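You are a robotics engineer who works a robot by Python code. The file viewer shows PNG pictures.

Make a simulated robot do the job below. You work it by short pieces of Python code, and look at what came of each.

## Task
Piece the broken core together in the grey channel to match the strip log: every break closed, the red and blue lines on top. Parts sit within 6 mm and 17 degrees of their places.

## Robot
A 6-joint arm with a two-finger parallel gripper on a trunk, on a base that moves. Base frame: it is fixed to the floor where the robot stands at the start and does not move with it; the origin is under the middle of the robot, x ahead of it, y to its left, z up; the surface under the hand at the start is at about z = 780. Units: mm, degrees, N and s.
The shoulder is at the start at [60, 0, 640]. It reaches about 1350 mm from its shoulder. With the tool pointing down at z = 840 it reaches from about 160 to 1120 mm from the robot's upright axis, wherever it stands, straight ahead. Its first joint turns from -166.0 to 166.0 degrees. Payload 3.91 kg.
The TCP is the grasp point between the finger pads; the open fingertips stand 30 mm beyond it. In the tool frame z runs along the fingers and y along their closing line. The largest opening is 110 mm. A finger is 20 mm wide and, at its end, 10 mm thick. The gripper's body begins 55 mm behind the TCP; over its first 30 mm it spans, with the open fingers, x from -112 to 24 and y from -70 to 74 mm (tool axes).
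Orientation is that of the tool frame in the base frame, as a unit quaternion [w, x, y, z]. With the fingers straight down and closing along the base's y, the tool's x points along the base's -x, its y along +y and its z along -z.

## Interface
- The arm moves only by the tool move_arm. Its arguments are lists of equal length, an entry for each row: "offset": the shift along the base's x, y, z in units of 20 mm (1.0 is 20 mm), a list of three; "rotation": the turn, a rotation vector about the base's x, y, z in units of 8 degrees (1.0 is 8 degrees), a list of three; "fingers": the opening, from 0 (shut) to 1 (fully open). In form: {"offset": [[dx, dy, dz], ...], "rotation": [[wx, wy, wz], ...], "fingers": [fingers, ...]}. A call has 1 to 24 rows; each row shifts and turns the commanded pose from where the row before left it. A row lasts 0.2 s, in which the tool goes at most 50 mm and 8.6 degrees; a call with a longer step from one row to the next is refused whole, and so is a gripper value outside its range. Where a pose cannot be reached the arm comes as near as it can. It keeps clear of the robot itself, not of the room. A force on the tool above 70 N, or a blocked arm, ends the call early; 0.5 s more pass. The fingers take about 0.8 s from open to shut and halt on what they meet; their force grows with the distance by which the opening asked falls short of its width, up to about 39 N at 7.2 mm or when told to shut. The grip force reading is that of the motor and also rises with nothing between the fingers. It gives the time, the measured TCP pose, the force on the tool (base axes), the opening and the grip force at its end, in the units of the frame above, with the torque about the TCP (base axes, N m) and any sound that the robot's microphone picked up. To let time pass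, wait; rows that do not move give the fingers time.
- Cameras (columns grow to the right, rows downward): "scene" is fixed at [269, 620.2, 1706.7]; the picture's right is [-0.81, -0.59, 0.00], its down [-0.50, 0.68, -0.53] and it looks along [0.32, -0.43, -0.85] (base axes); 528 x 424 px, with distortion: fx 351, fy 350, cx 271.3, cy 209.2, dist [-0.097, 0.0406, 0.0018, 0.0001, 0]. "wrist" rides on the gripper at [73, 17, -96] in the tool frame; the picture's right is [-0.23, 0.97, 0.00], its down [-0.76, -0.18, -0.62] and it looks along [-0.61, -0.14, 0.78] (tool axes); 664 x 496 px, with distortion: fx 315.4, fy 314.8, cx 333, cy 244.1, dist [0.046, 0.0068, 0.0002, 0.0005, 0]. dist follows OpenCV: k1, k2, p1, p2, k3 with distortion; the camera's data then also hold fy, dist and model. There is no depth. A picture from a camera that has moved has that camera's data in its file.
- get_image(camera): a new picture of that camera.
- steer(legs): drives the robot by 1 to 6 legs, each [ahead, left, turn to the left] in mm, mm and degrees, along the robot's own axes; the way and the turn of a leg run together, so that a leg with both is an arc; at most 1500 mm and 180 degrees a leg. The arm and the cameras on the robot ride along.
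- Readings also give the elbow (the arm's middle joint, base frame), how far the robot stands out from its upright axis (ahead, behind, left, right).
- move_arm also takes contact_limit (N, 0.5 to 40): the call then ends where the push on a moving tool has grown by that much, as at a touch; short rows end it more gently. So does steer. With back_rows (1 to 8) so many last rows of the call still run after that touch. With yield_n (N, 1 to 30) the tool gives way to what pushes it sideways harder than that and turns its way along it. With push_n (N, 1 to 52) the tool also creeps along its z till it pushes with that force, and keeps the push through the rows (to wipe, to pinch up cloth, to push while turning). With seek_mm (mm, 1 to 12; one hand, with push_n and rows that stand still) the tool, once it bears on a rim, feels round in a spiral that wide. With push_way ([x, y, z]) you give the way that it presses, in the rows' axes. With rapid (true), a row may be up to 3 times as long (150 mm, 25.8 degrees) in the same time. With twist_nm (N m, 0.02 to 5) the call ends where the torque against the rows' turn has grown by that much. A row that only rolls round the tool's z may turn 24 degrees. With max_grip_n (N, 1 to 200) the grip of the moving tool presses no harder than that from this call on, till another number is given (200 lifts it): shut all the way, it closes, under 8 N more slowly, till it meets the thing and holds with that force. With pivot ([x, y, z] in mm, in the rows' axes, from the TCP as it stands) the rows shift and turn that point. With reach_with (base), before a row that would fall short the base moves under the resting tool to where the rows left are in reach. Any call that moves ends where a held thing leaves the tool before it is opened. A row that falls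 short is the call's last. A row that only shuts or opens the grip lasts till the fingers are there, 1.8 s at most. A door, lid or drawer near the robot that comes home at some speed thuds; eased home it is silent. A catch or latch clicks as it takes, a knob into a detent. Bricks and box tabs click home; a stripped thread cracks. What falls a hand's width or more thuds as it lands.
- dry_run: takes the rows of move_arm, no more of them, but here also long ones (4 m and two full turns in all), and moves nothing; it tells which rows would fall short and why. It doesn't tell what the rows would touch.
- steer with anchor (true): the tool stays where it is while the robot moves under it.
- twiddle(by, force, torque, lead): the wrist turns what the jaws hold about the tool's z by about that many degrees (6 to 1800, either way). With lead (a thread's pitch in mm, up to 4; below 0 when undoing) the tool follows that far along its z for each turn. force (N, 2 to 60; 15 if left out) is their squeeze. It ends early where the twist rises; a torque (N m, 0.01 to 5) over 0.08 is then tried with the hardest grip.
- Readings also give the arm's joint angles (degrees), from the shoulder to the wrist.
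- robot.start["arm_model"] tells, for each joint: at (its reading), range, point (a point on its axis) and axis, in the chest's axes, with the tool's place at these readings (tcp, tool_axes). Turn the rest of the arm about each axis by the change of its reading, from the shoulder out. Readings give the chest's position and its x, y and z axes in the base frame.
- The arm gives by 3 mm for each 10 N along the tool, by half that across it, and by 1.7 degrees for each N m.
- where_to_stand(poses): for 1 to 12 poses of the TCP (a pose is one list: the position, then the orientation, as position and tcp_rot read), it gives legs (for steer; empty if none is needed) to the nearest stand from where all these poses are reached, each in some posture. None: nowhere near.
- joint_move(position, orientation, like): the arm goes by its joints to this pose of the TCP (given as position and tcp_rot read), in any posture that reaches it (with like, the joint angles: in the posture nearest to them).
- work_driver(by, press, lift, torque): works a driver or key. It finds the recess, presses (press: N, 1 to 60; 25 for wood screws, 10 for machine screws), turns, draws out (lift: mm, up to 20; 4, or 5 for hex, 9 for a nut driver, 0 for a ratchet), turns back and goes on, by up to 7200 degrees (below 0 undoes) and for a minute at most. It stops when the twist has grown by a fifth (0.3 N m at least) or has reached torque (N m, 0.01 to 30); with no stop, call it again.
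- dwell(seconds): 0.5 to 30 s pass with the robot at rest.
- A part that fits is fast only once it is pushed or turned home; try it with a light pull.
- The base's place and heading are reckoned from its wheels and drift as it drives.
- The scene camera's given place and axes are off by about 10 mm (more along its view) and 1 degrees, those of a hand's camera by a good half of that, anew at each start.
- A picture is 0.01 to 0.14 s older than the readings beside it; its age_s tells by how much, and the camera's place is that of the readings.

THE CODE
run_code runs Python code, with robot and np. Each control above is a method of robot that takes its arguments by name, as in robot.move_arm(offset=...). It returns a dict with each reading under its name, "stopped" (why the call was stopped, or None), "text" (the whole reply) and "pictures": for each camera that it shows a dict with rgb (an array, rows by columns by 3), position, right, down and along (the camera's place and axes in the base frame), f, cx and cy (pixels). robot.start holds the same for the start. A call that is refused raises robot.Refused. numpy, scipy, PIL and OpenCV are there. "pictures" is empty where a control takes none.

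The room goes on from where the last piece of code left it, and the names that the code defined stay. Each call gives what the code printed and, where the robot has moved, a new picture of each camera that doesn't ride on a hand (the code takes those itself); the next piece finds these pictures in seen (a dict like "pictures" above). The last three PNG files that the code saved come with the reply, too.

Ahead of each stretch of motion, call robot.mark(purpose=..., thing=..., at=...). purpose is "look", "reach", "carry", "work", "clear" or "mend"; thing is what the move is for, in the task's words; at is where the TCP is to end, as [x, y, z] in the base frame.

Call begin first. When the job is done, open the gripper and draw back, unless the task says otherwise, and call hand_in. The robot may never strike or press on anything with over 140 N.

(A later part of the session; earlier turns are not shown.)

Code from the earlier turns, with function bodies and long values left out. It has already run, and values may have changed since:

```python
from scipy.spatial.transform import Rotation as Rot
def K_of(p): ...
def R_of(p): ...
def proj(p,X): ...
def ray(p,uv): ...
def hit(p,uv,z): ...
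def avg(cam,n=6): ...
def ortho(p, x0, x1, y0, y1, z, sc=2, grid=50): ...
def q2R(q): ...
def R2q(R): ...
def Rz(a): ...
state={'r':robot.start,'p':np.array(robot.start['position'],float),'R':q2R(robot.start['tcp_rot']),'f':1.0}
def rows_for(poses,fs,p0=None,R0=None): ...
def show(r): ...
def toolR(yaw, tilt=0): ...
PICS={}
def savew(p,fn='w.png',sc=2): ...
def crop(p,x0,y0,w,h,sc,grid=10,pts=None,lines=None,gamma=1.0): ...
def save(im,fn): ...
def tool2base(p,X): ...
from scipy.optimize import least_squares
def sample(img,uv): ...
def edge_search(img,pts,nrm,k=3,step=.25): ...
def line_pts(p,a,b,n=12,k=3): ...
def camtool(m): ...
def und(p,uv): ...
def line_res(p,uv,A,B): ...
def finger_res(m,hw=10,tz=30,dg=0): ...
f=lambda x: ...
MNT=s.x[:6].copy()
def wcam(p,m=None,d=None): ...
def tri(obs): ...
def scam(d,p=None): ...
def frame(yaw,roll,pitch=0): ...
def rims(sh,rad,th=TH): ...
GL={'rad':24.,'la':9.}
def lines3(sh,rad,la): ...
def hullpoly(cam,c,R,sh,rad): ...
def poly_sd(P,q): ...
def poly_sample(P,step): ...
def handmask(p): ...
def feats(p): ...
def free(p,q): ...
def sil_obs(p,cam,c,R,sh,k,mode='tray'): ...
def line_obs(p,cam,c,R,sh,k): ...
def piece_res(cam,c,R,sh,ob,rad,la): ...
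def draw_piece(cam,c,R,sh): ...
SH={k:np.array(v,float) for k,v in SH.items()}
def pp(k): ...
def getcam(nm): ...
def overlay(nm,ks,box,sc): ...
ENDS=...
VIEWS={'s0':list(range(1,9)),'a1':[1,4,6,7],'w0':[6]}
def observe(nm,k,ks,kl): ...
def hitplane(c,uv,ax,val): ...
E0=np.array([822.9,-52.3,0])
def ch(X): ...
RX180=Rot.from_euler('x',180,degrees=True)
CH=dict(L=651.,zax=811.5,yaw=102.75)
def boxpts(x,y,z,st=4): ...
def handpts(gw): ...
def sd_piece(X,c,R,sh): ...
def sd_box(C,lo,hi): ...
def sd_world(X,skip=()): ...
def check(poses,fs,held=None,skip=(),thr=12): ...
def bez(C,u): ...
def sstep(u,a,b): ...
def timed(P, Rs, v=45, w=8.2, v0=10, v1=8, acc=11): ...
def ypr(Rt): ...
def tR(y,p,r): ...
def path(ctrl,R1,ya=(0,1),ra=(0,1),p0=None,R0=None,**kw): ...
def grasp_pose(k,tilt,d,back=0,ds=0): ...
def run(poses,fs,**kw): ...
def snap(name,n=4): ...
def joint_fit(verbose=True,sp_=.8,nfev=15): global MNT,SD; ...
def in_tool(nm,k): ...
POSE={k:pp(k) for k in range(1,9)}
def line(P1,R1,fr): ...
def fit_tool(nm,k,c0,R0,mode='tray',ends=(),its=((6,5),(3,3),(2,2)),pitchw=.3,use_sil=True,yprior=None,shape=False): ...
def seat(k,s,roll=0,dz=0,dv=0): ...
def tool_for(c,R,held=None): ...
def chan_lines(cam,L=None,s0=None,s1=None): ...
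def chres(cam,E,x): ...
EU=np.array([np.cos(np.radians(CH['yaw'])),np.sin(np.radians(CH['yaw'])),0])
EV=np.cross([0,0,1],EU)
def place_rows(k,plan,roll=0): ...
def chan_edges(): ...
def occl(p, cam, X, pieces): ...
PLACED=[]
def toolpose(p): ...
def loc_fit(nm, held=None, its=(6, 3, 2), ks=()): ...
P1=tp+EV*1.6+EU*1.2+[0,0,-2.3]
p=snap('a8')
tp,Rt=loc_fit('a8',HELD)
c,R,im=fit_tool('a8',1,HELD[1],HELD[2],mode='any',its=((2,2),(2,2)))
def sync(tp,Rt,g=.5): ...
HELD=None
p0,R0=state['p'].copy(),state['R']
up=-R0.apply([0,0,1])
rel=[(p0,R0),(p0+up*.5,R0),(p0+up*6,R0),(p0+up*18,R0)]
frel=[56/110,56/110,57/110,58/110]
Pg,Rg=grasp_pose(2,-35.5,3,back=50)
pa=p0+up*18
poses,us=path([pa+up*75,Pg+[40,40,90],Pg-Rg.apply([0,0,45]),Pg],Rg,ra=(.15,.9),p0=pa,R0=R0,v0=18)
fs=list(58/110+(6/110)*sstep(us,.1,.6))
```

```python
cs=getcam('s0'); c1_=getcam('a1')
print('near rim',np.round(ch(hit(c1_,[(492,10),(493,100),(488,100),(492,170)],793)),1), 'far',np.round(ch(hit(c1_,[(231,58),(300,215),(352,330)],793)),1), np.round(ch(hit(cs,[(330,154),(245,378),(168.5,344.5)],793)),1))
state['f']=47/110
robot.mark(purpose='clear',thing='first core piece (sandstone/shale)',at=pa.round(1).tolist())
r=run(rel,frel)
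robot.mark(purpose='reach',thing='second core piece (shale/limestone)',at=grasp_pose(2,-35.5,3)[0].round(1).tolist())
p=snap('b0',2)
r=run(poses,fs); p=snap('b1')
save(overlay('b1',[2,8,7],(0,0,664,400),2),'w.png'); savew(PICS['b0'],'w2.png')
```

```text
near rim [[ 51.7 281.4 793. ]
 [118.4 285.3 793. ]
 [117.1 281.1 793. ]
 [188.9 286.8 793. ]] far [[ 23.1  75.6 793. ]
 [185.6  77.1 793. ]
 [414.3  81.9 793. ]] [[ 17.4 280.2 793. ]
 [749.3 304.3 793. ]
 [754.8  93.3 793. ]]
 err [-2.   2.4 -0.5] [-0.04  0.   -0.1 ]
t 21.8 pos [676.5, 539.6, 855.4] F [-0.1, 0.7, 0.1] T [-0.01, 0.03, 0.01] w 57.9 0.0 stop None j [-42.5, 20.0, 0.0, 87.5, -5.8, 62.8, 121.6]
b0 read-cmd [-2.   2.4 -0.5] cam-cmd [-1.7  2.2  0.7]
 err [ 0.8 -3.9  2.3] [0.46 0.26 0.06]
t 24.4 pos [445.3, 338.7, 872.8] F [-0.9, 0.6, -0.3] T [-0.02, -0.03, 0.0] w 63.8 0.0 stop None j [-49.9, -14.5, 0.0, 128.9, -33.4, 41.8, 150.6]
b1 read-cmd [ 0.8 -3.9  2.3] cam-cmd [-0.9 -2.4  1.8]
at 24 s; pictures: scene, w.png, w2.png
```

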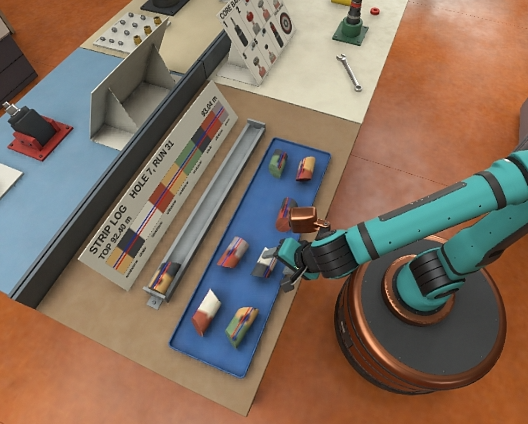

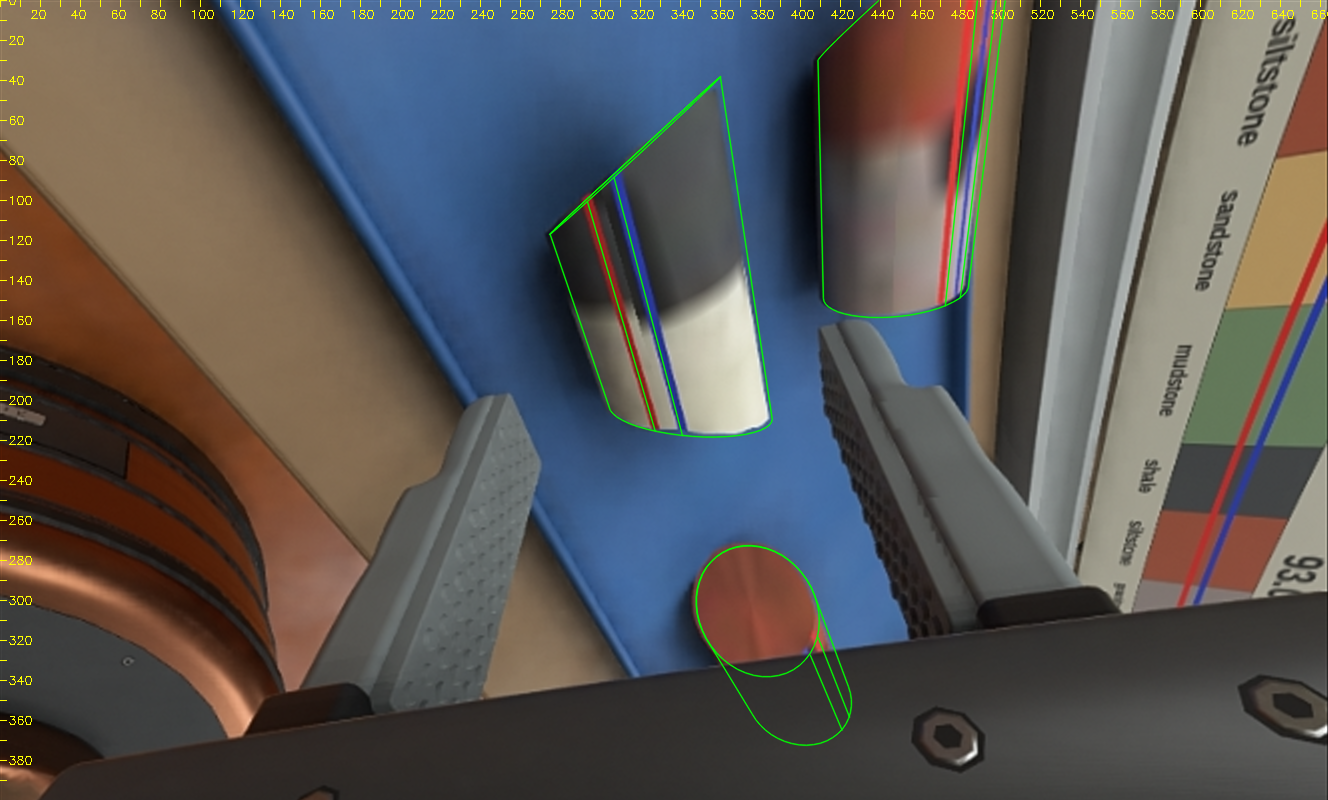

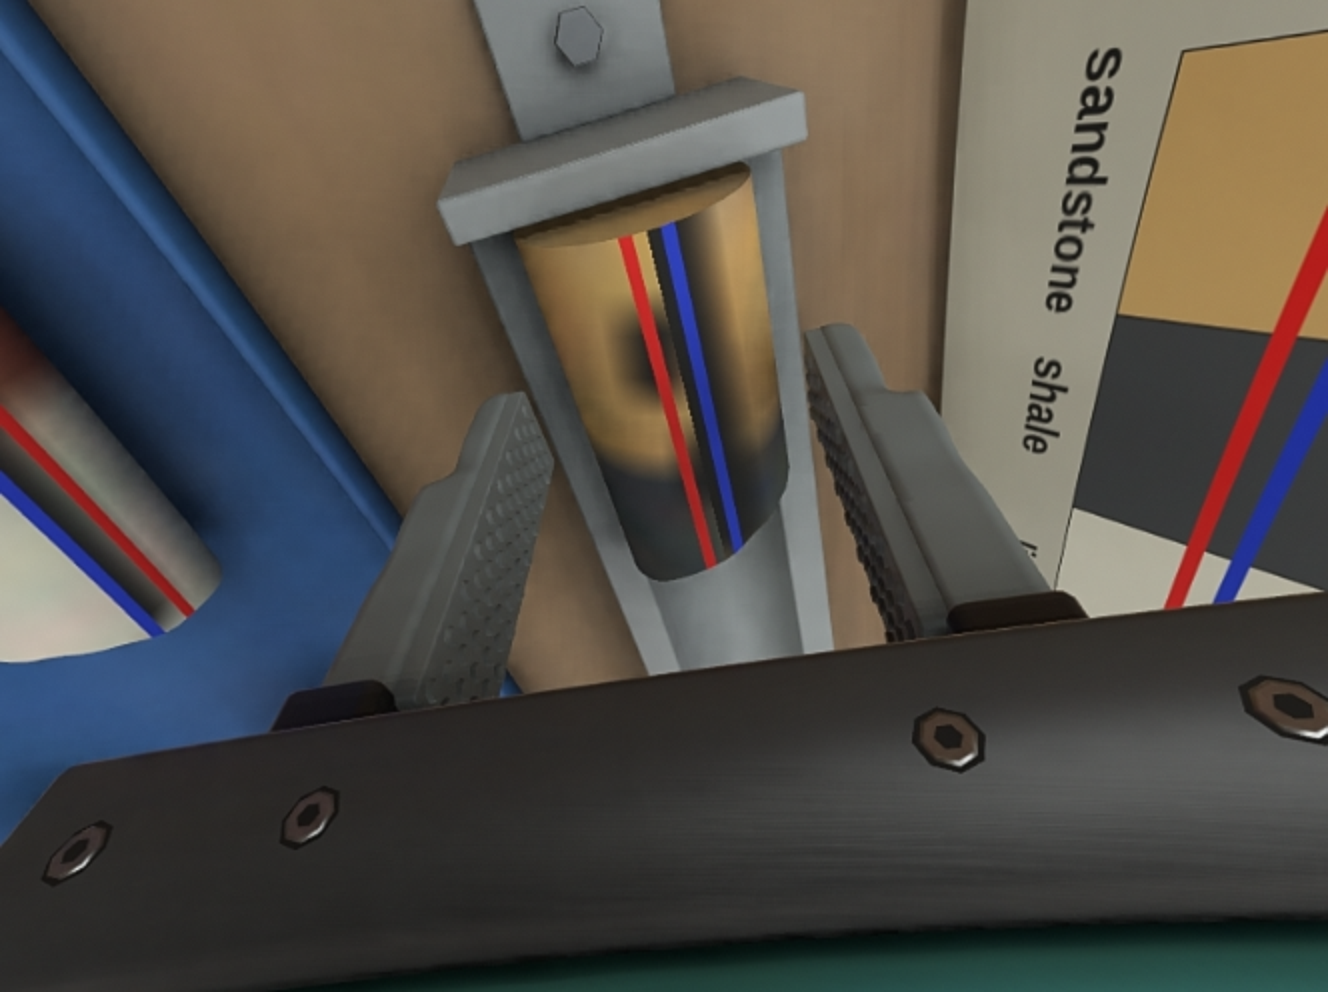

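```python
loc_fit('b0')
def world_fit(nm,k,mode='any',its=((3,3),(2,2)),use_sil=True):
    p=PICS[nm]; tp,Rt=toolpose(p); c,R=POSE[k]
    c,R,im=fit_tool(nm,k,Rt.inv().apply(c-tp),Rt.inv()*R,mode=mode,its=its,use_sil=use_sil)
    c=tp+Rt.apply(c); R=Rt*R; print(' piece',k,'s,v,z',np.round(ch(c)[0],2),'ypr',np.round(R.as_euler('ZYX',degrees=True)-[CH['yaw'],0,0],2)); return c,R,im
c,R,im=world_fit('b0',1)
VIEWS['b1']=[2,8,7]; VIEWS['b0']=[3]; VIEWS['a6']=[3]
for n in('b0','a6'):
    q=PICS[n]; q['tpe'],q['tR']=toolpose(q); q['d']=np.zeros(6)
ENDS['b1',2]=[(0,0,(294,98.5)),(1,0,(308.5,86.3))]
ENDS['b0',3]=[(0,0,(96,307)),(1,0,(80,317))]
ENDS['a6',3]=[(0,0,(77,288)),(1,0,(60.5,296.5))]
for ks,kl in((7,6),(3,3),(2,2)):
    for n in('b1','b0','a6'):
        for k in VIEWS[n]: observe(n,k,ks,kl)
    joint_fit(ks==2)
save(overlay('b1',[2,8,7],(240,0,300,350),3),'w.png'); save(np.hstack([overlay('b0',[3],(0,120,160,240),4),overlay('a6',[3],(0,120,160,240),4)]),'w2.png')
c,R,tp,Rt=in_tool('b1',2); print(c,(RX180*R).as_euler('ZYX',degrees=True),tp-state['p'])
```

```text
b0 d [ 0.48 -0.45 -1.68  0.03 -0.03  0.06] med 0.21 {'no': 41, 'ni': 14, 'fi': 23, 'fo': 42, 'tin': 21, 'tout': 21, 'tn': 4, 'tf': 4}
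in tool [-2.07  0.56 45.21] ypr [-0.2   0.37  9.81] n 113 [14, 14] med 0.15
 piece 1 s,v,z [607.1   -0.02 810.  ] ypr [-0.05  0.16 -1.1 ]
1 [622.3 205.2 -68.1  45.3] [39.59 -0.    0.   -0.48  0.02]
2 [488.7 349.6 100.  -44.9] [35.6  -0.45  0.05  0.28  0.39]
3 [536.9 541.2 -82.2 -59.6] [44.93  0.27  0.41 -0.07  0.57]
4 [573.4  15.5 112.2  29.3] [35.81 -0.07  0.57 -0.51  0.24]
5 [446.4 517.1 -84.5  15.8] [41.76 -0.49  0.24  0.49  0.06]
6 [664.   39.5 108.  -30. ] [38.6   0.5   0.04  0.1   0.29]
7 [530.9 183.2 -70.9 -14.8] [37.21  0.11  0.3  -0.29  0.48]
8 [579.9 372.9  96.2  -0.4] [41.66 -0.29  0.48  0.    0.  ]
{'rad': 23.738222801101756, 'la': 8.747713421759753, 'z': 806.8578034880968} SD [ 7.45 -1.92 11.11  1.99  1.59 -0.75] M [-4.1  -1.73  8.11 -0.07 -0.18  0.09] len 630.3386230167636
a1 [ 0.33  0.15  0.06  0.02 -0.06 -0.02]
w0 [-0.52  0.1  -0.08  0.    0.06  0.05]
a2 [ 0.4  -0.73 -1.07  0.07  0.02 -0.04]
b1 [ 0.21 -0.05  0.67 -0.05 -0.06  0.06]
b0 [-0.22 -0.02  0.15 -0.05 -0.   -0.04]
a6 [-0.16  0.32  0.08  0.02  0.02  0.01]
[ 1.92298001 -1.65179702 80.24185947] [ 0.23194425  0.36436085 -9.51350048] [ 0.13634919 -3.21680915  2.74555418]
at 24 s; pictures: w.png, w2.png
```

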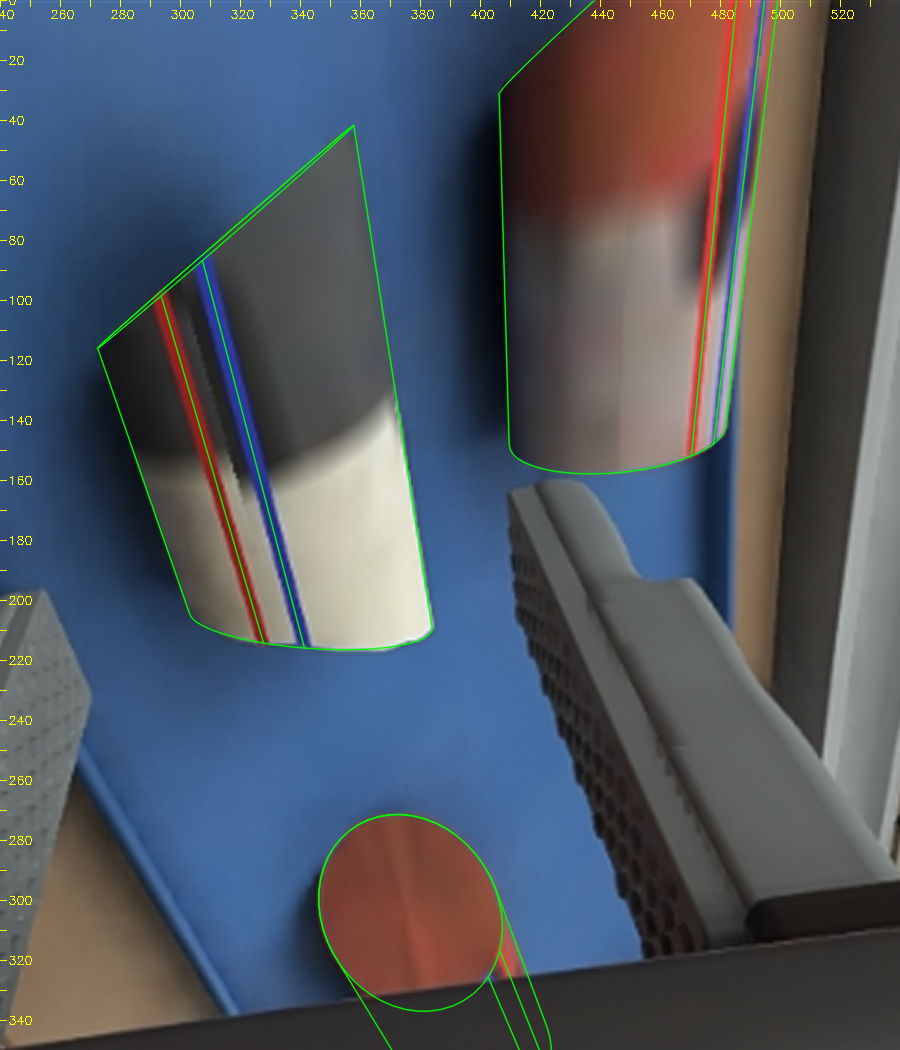

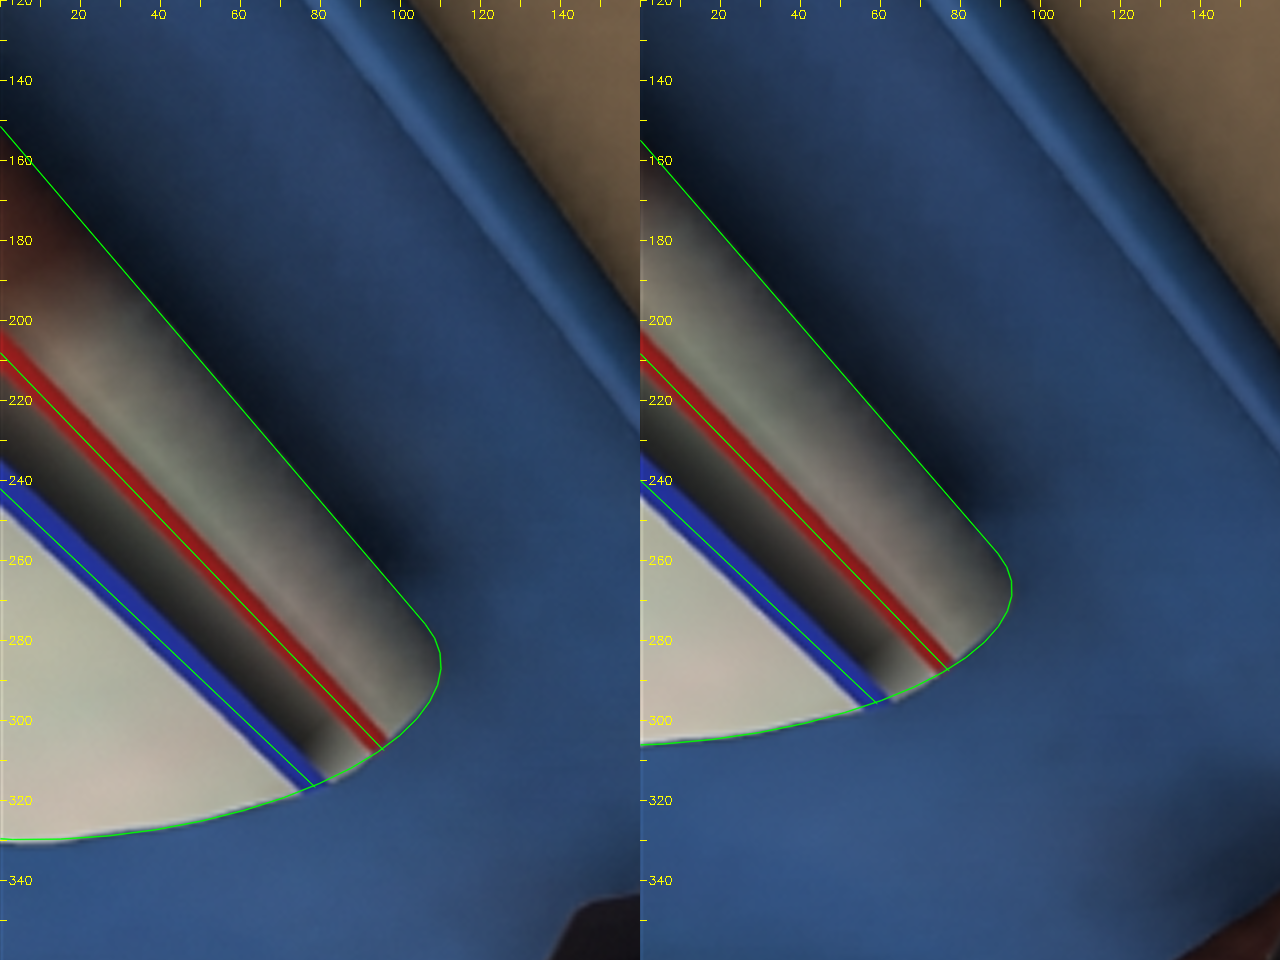

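```python
CH['zax']=810.2
POSE[1]=seat(1,607.3,roll=-1)
for k in range(2,9): POSE[k]=pp(k)
def sd_world(X,skip=()):
    C=ch(X); out={}
    out['floor']=X[:,2]-(GL['z']-23.6)
    out['chan']=np.maximum(sd_box(C,[-8,-34,700],[CH['L']+8,34,CH['zr']]),24.9-np.hypot(C[:,1],C[:,2]-CH['zax']-1))
    out['plates']=np.minimum(sd_box(C,[-8,-34,700],[0,34,CH['zp']]),sd_box(C,[CH['L'],-34,700],[CH['L']+8,34,CH['zp']]))
    T=C.copy(); T[:,1]-=.03*C[:,0]
    out['trayrim']=np.minimum(sd_box(T,[17,71,700],[755,77,794]),sd_box(T,[17,276,700],[755,283,794]))
    out['board']=np.maximum(((C[:,1]+85)+(C[:,2]-780)*.6)/1.166,C[:,2]-930)
    for k,(c,R) in POSE.items():
        if k not in skip: out['p%d'%k]=sd_piece(X,c,R,SH[k])
    return out
sync(tp,Rt,.7)
Pg,Rg=grasp_pose(2,-34.5,3.5,back=8)
poses=line(Pg,Rg,[.25,.6,.88,1]); fs=[60/110,58/110,58/110,58/110]
check(poses,fs)
r=run(poses,fs); p=snap('b2')
c,R,tp,Rt=in_tool('b2',2); print(c)
c,R,im=fit_tool('b2',2,c,R); save(im,'w.png')
```

```text
sync [ 0.1 -3.2  2.7] [0.4  0.2  0.12]
clear {('fing', 'p2'): (5.5, 3), ('fing', 'floor'): (5.2, 3)} rows 4
 err [-0.7  2.1 -0.7] [ 0.16 -0.09 -0.34]
t 25.5 pos [468.7, 348.4, 834.6] F [0.6, 0.4, 0.4] T [-0.02, 0.01, -0.03] w 57.7 0.0 stop None j [-48.2, -10.4, 0.0, 129.6, -35.5, 37.6, 152.9]
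b2 read-cmd [-0.7  2.1 -0.7] cam-cmd [-1.6  3.  -0.7]
[-2.67678214  0.93036226 34.32155908]
in tool [-3.94 -0.16 35.66] ypr [  0.39  -0.12 -10.74] n 129 [14, 14] med 0.38
at 25 s; pictures: scene, w.png
```

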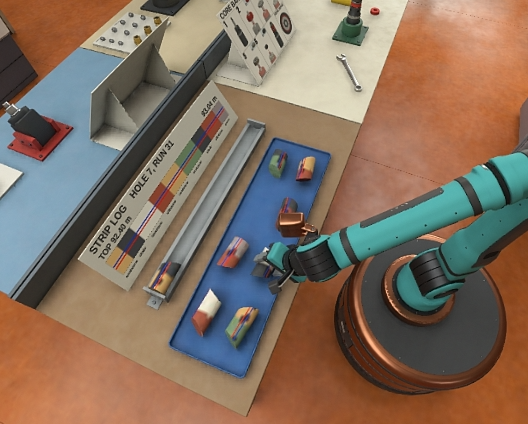

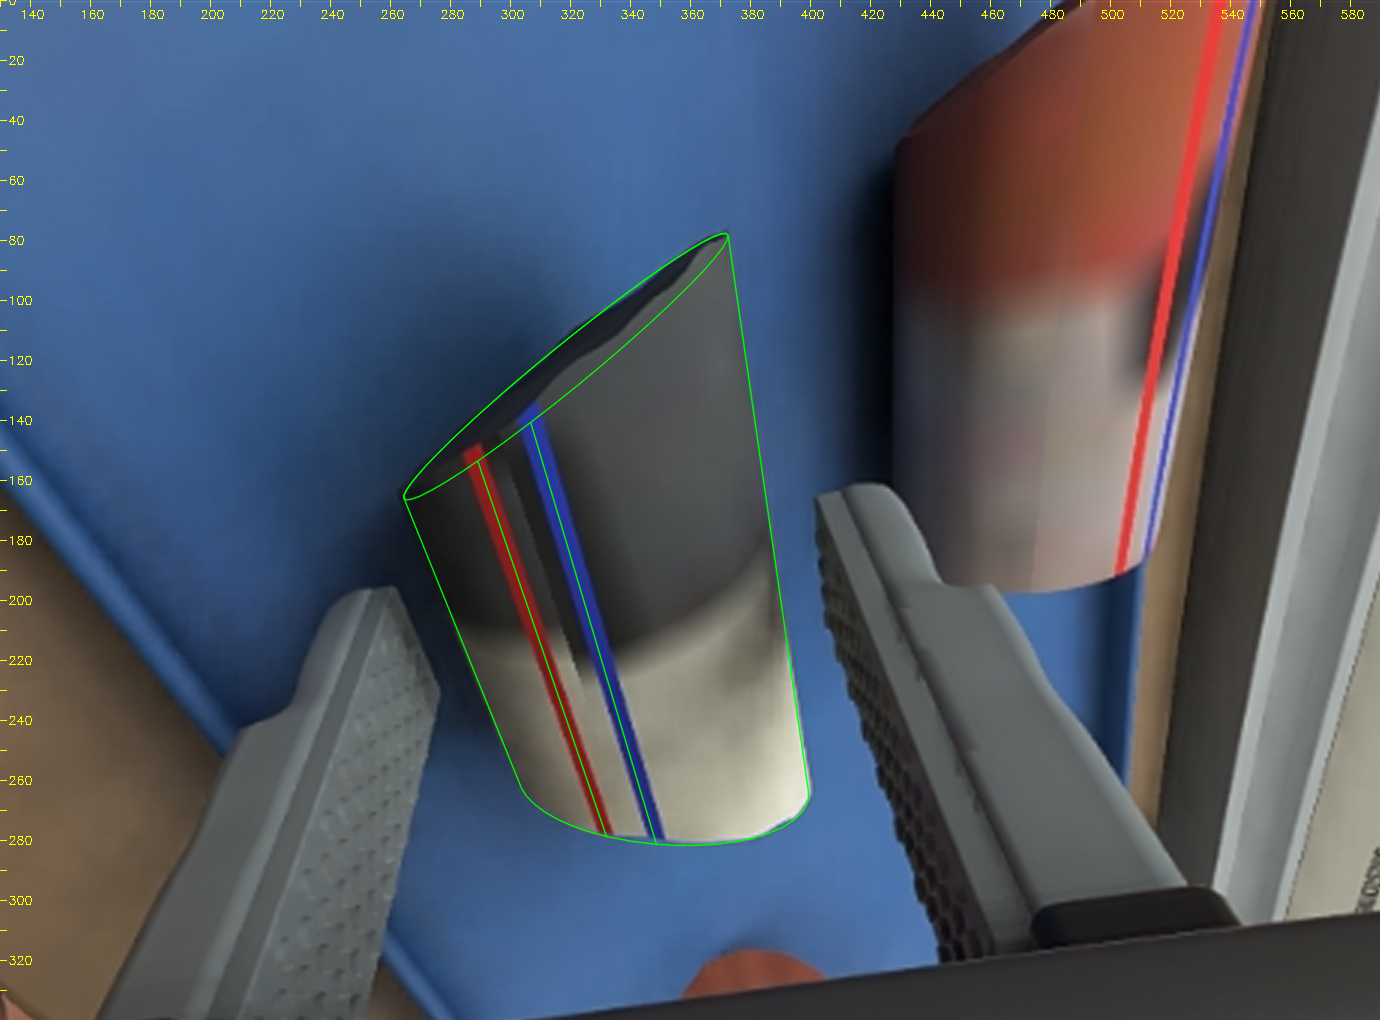

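```python
sync(tp,Rt,.6)
Pg=state['p']+state['R'].apply([-2.5,-.1,35.66-26.3]); Rg=state['R']
poses=line(Pg,Rg,[.6,1,1]); fs=[54/110,54/110,0]
r=run(poses,fs); p=snap('b3')
c2,R2,im=fit_tool('b3',2,np.array([-1.4,0,26.5]),R,its=((5,5),(2,2),(2,2)),shape=True); save(im,'w.png')
```

```text
sync [-1.2  2.6 -0.7] [ 0.16 -0.09 -0.34]
 err [-2.   0.1  1.8] [ 0.08 -0.01 -0.22]
t 27.0 pos [472.3, 346.3, 828.9] F [-3.2, 0.8, 12.6] T [-0.01, 0.01, 0.01] w 46.7 39.0 stop None j [-47.7, -9.8, 0.0, 129.7, -35.5, 36.8, 152.5]
b3 read-cmd [-2.   0.1  1.8] cam-cmd [-1.4  0.6  2.9]
in tool [-1.61 -0.14 28.3 ] ypr [  0.55  -0.12 -10.64] n 78 [14, 14] med 0.12
at 27 s; pictures: scene, w.png
```

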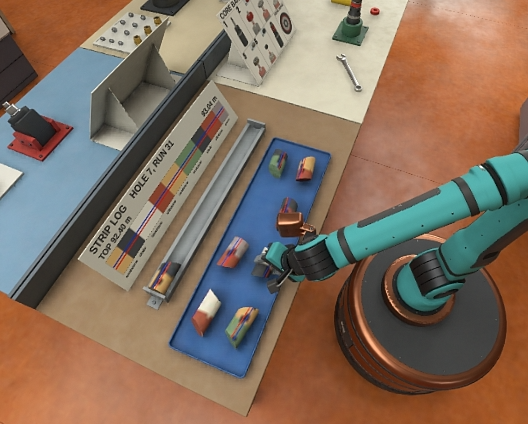

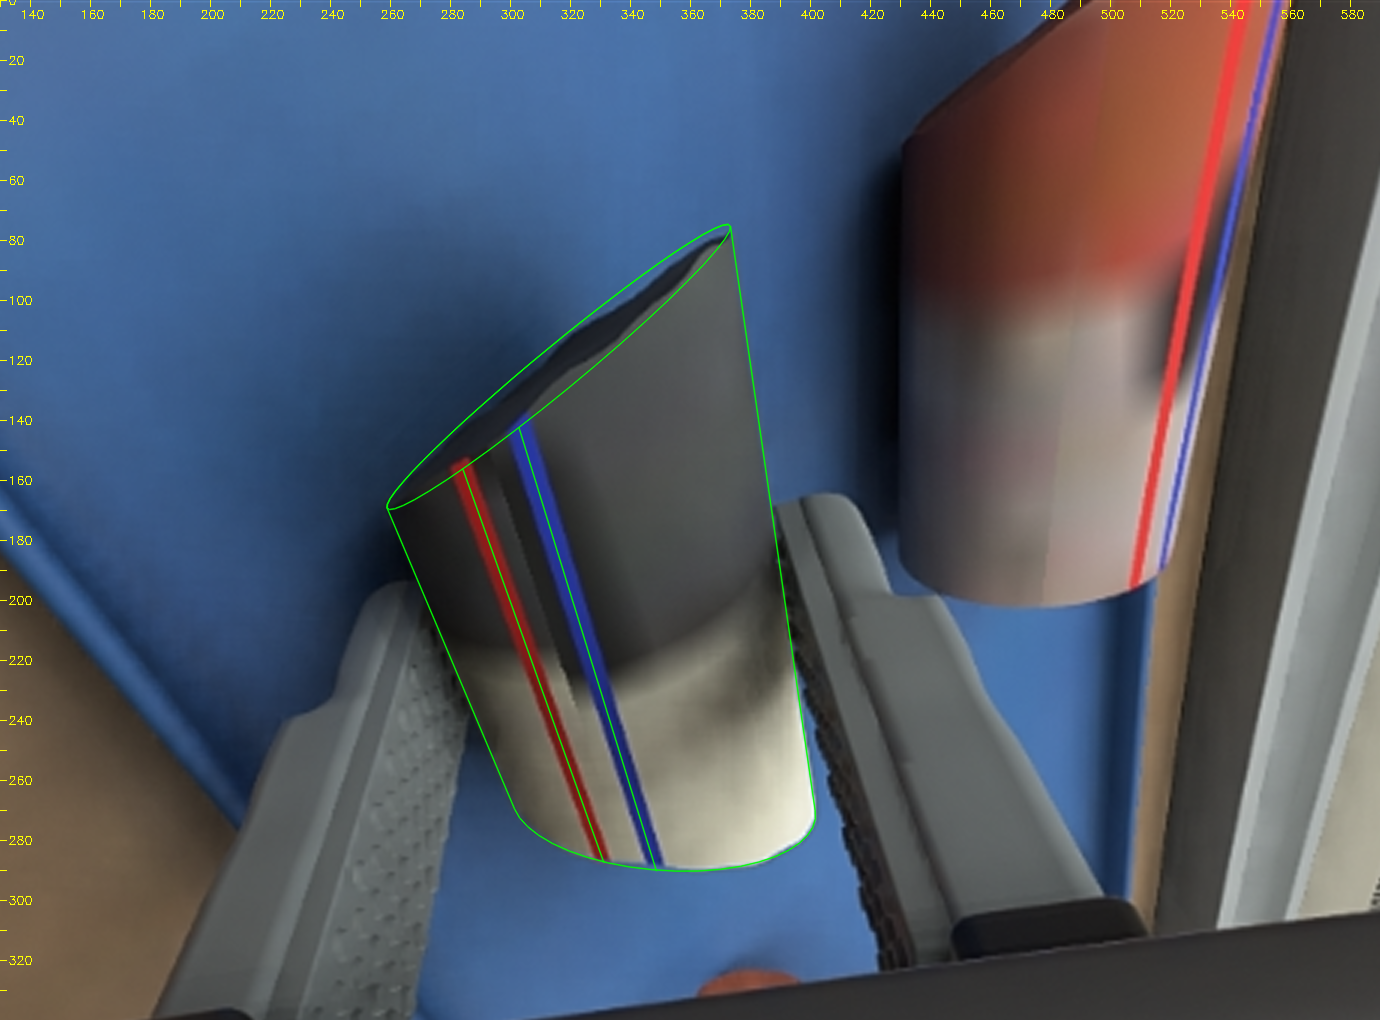

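```python
FING=np.vstack([boxpts((-10,10),(0,10),(2,31.5),3.3),boxpts((-10,10),(0,14),(-45,2),4.5),boxpts((-13,13),(-2,19),(-55,-43),5)])
HELD=(2,c2,R2)
def s_next(k): # centre of piece k when its break is shut against piece k-1
    return float(ch(POSE[k-1][0])[0,0]-SH[k-1][0]-SH[k][0])
def carry_path(Pp,Rp,h0=95,h1=90,back=30,**kw):
    u=np.linspace(0,1,301); a=ypr(state['R']); b=ypr(Rp)
    P=bez([state['p'],state['p']+[0,0,h0],Pp-EU*back+[0,0,h1],Pp],u)
    Rs=tR(a[0]+(b[0]-a[0])*sstep(u,.05,.92),*[a[i]+(b[i]-a[i])*sstep(u,.05,.9) for i in (1,2)])
    return timed(P,Rs,**kw)
print(s_next(2))
Pp,Rp=tool_for(*seat(2,s_next(2)-9,roll=-1.5,dz=20))
poses,us=carry_path(Pp,Rp,h0=115,h1=85,v0=6,v1=8,v=42)
check(poses,0,held=HELD,thr=25); print(robot.dry_run(**rows_for(poses,[0]*len(poses)))['text'])
```

```text
532.1144892468449
clear {('fing', 'floor'): (2.5, 0), ('fing', 'trayrim'): (16.8, 0), ('held', 'floor'): (0.2, 0), ('held', 'p1'): (7.8, 10), ('fing', 'p1'): (16.2, 10), ('held', 'chan'): (10.8, 10), ('fing', 'chan'): (20.8, 10)} rows 11
every row is in reach
at 27 s; pictures: scene
```

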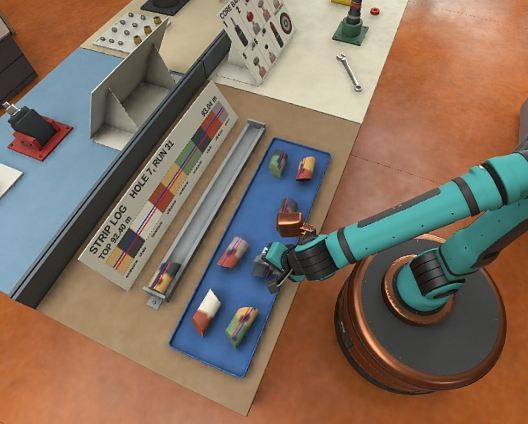

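```python
robot.mark(purpose='carry',thing='second core piece (shale/limestone)',at=tool_for(*seat(2,s_next(2),roll=-1.5))[0].round(1).tolist())
r=run(poses,0); p=snap('b4')
tp,Rt=loc_fit('b4',HELD)
def view(nm,box=(130,0,460,340),sc=3,lines=True):
    p=PICS[nm]; cam=wcam(p,d=p.get('d')); L=[]
    if lines:
        for j in PLACED[-2:]:
            if (POSE[j][0]-cam['position'])@cam['along']>60: L+=draw_piece(cam,*POSE[j],SH[j])
        if HELD: L+=draw_piece(camtool(MNT),HELD[1],HELD[2],SH[HELD[0]])
    return crop(p,*box,sc,lines=L,pts=np.vstack(list(p['E'].values())) if lines and 'E' in p else None,gamma=.7)
save(view('b4'),'w.png'); save(view('b4',lines=False),'w2.png')
```

```text
err [-98.5 -61.6  62.5] [  3.74 -16.39  -0.79]
t 29.0 pos [611.0, 398.5, 920.6] F [-1.7, 0.1, 0.8] T [0.1, -0.13, -0.07] w 0.1 30.6 stop stopped in row 8: the held thing left the tool; the commanded pose is now the measured one j [-36.8, 6.7, 0.0, 98.4, -3.5, 67.9, 116.3]
b4 read-cmd [0. 0. 0.] cam-cmd [ 0.7 -0.5  1.7]
b4 d [-13.36  -0.28  26.51  -0.05  -0.06   0.11] med 0.12 {'no': 64, 'fo': 45}
 held s,v,z [487.62 114.33 919.92] ypr [ -0.68  -0.01 -18.36]
at 29 s; pictures: scene, w.png, w2.png
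```

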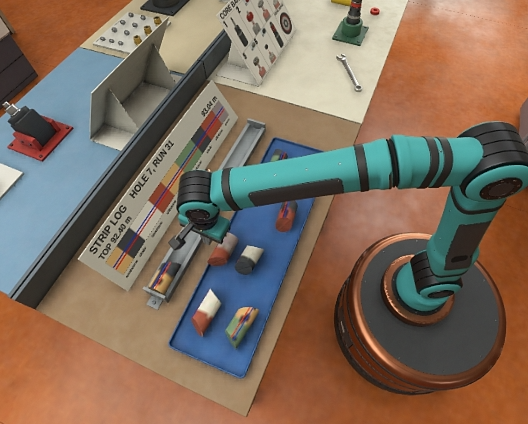

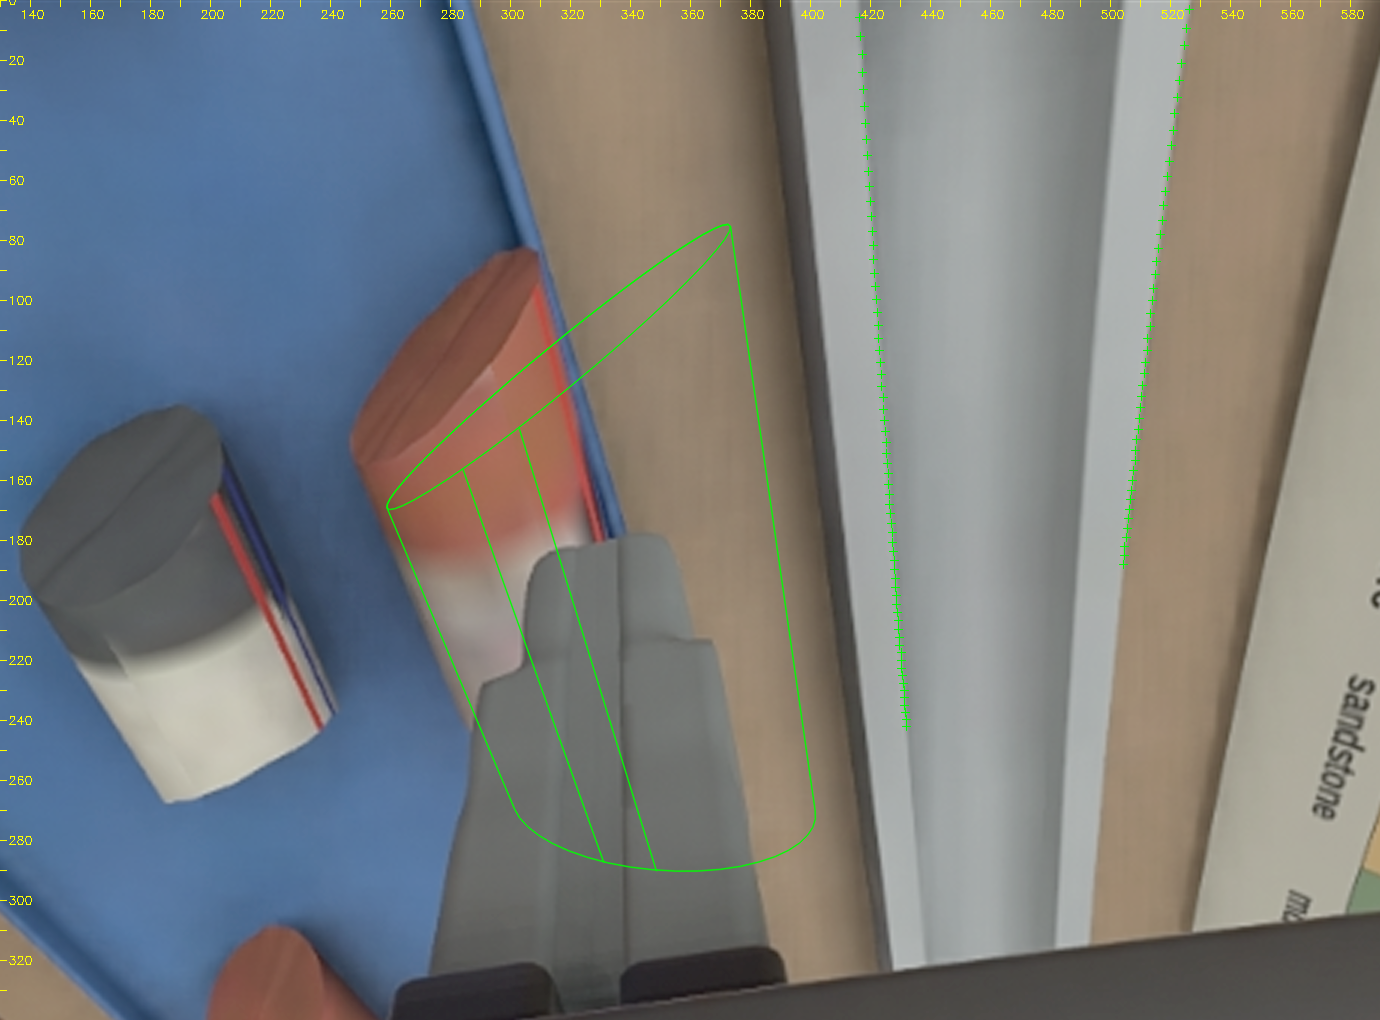

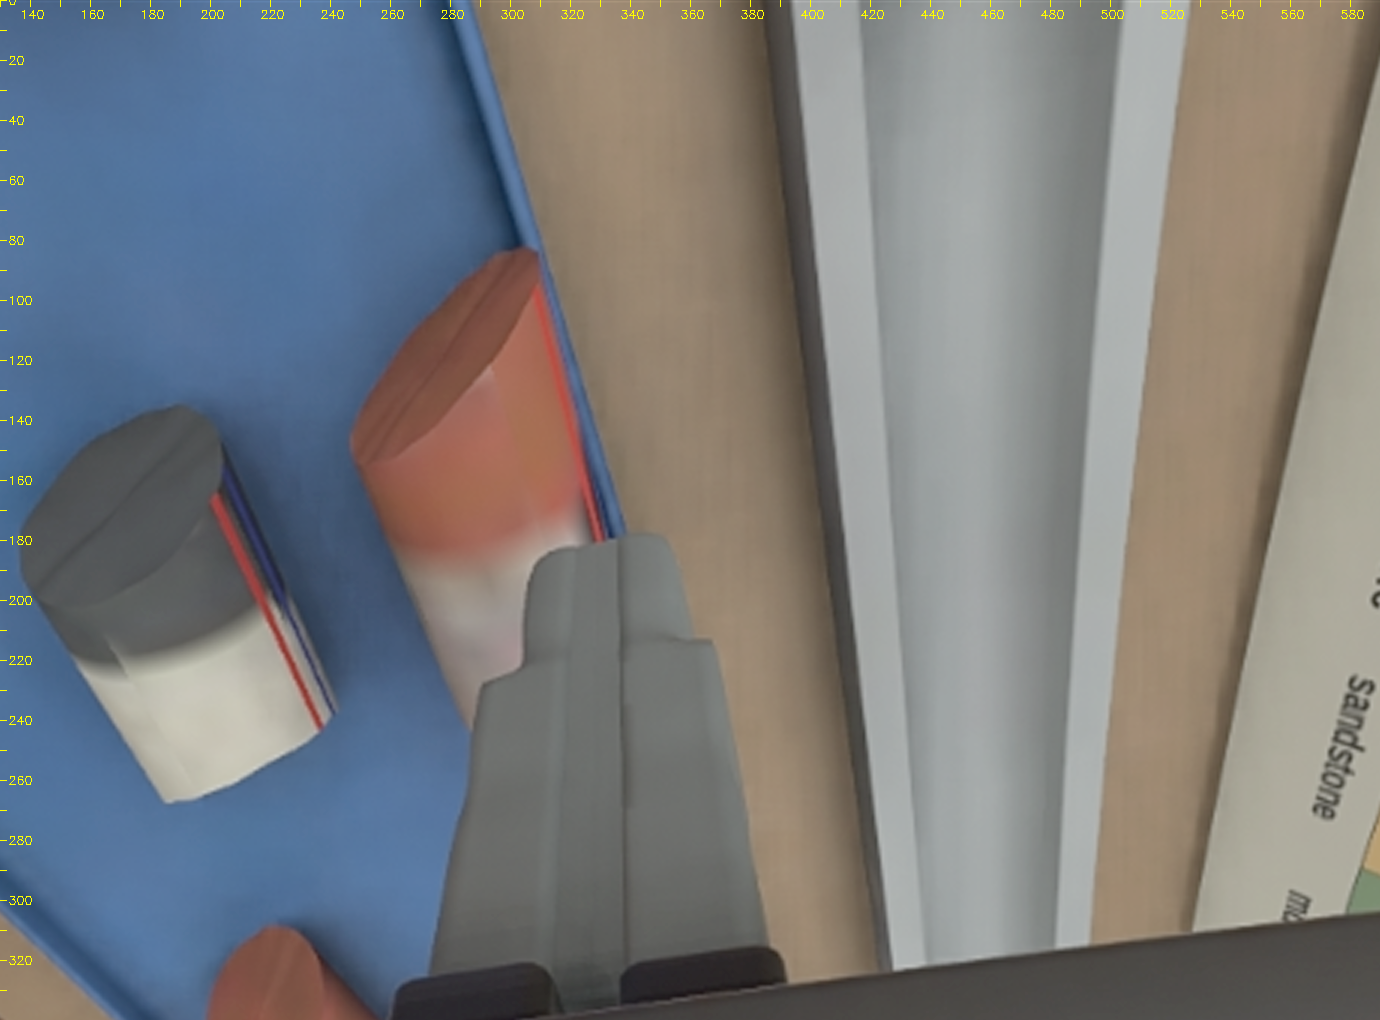

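```python
print(r['text'])
HELD=None; p=PICS['b4']; p['d']=np.zeros(6); p.pop('E')
S2=avg('scene',10); PICS['s2']=S2
save(overlay('s2',[2,3,5,7,8],(150,190,160,170),7),'s.png'); savew(p,'w.png'); save(crop(S2,195,215,85,75,14),'s1.png')
```

```text
clock: 29.0
position: [611.0, 398.5, 920.6]
tcp_rot: [0.042, 0.63, 0.773, 0.052]
wrist_force: [-1.7, 0.1, 0.8]
wrist_torque: [0.1, -0.13, -0.07]
grip_width: 0.1
gripper_force: 30.6
joint angles: [-36.8, 6.7, 0.0, 98.4, -3.5, 67.9, 116.3]
elbow: [154.0, 67.6, 1221.4]
joints allow a turn about the tool's z of: [50.0, -280.0]
robot x, y, heading: [1.5, -1.3, -0.1]
stands out: [707.0, 305.0, 497.0, 305.0]
chest position: [60.9, 0.7, 640.0]
chest axes: [[1.0, -0.0001, -0.0004], [0.0001, 1.0, -0.0002], [0.0004, 0.0002, 1.0]]
stopped in row 8: the held thing left the tool; the commanded pose is now the measured one
at 29 s; pictures: s.png, w.png, s1.png
```

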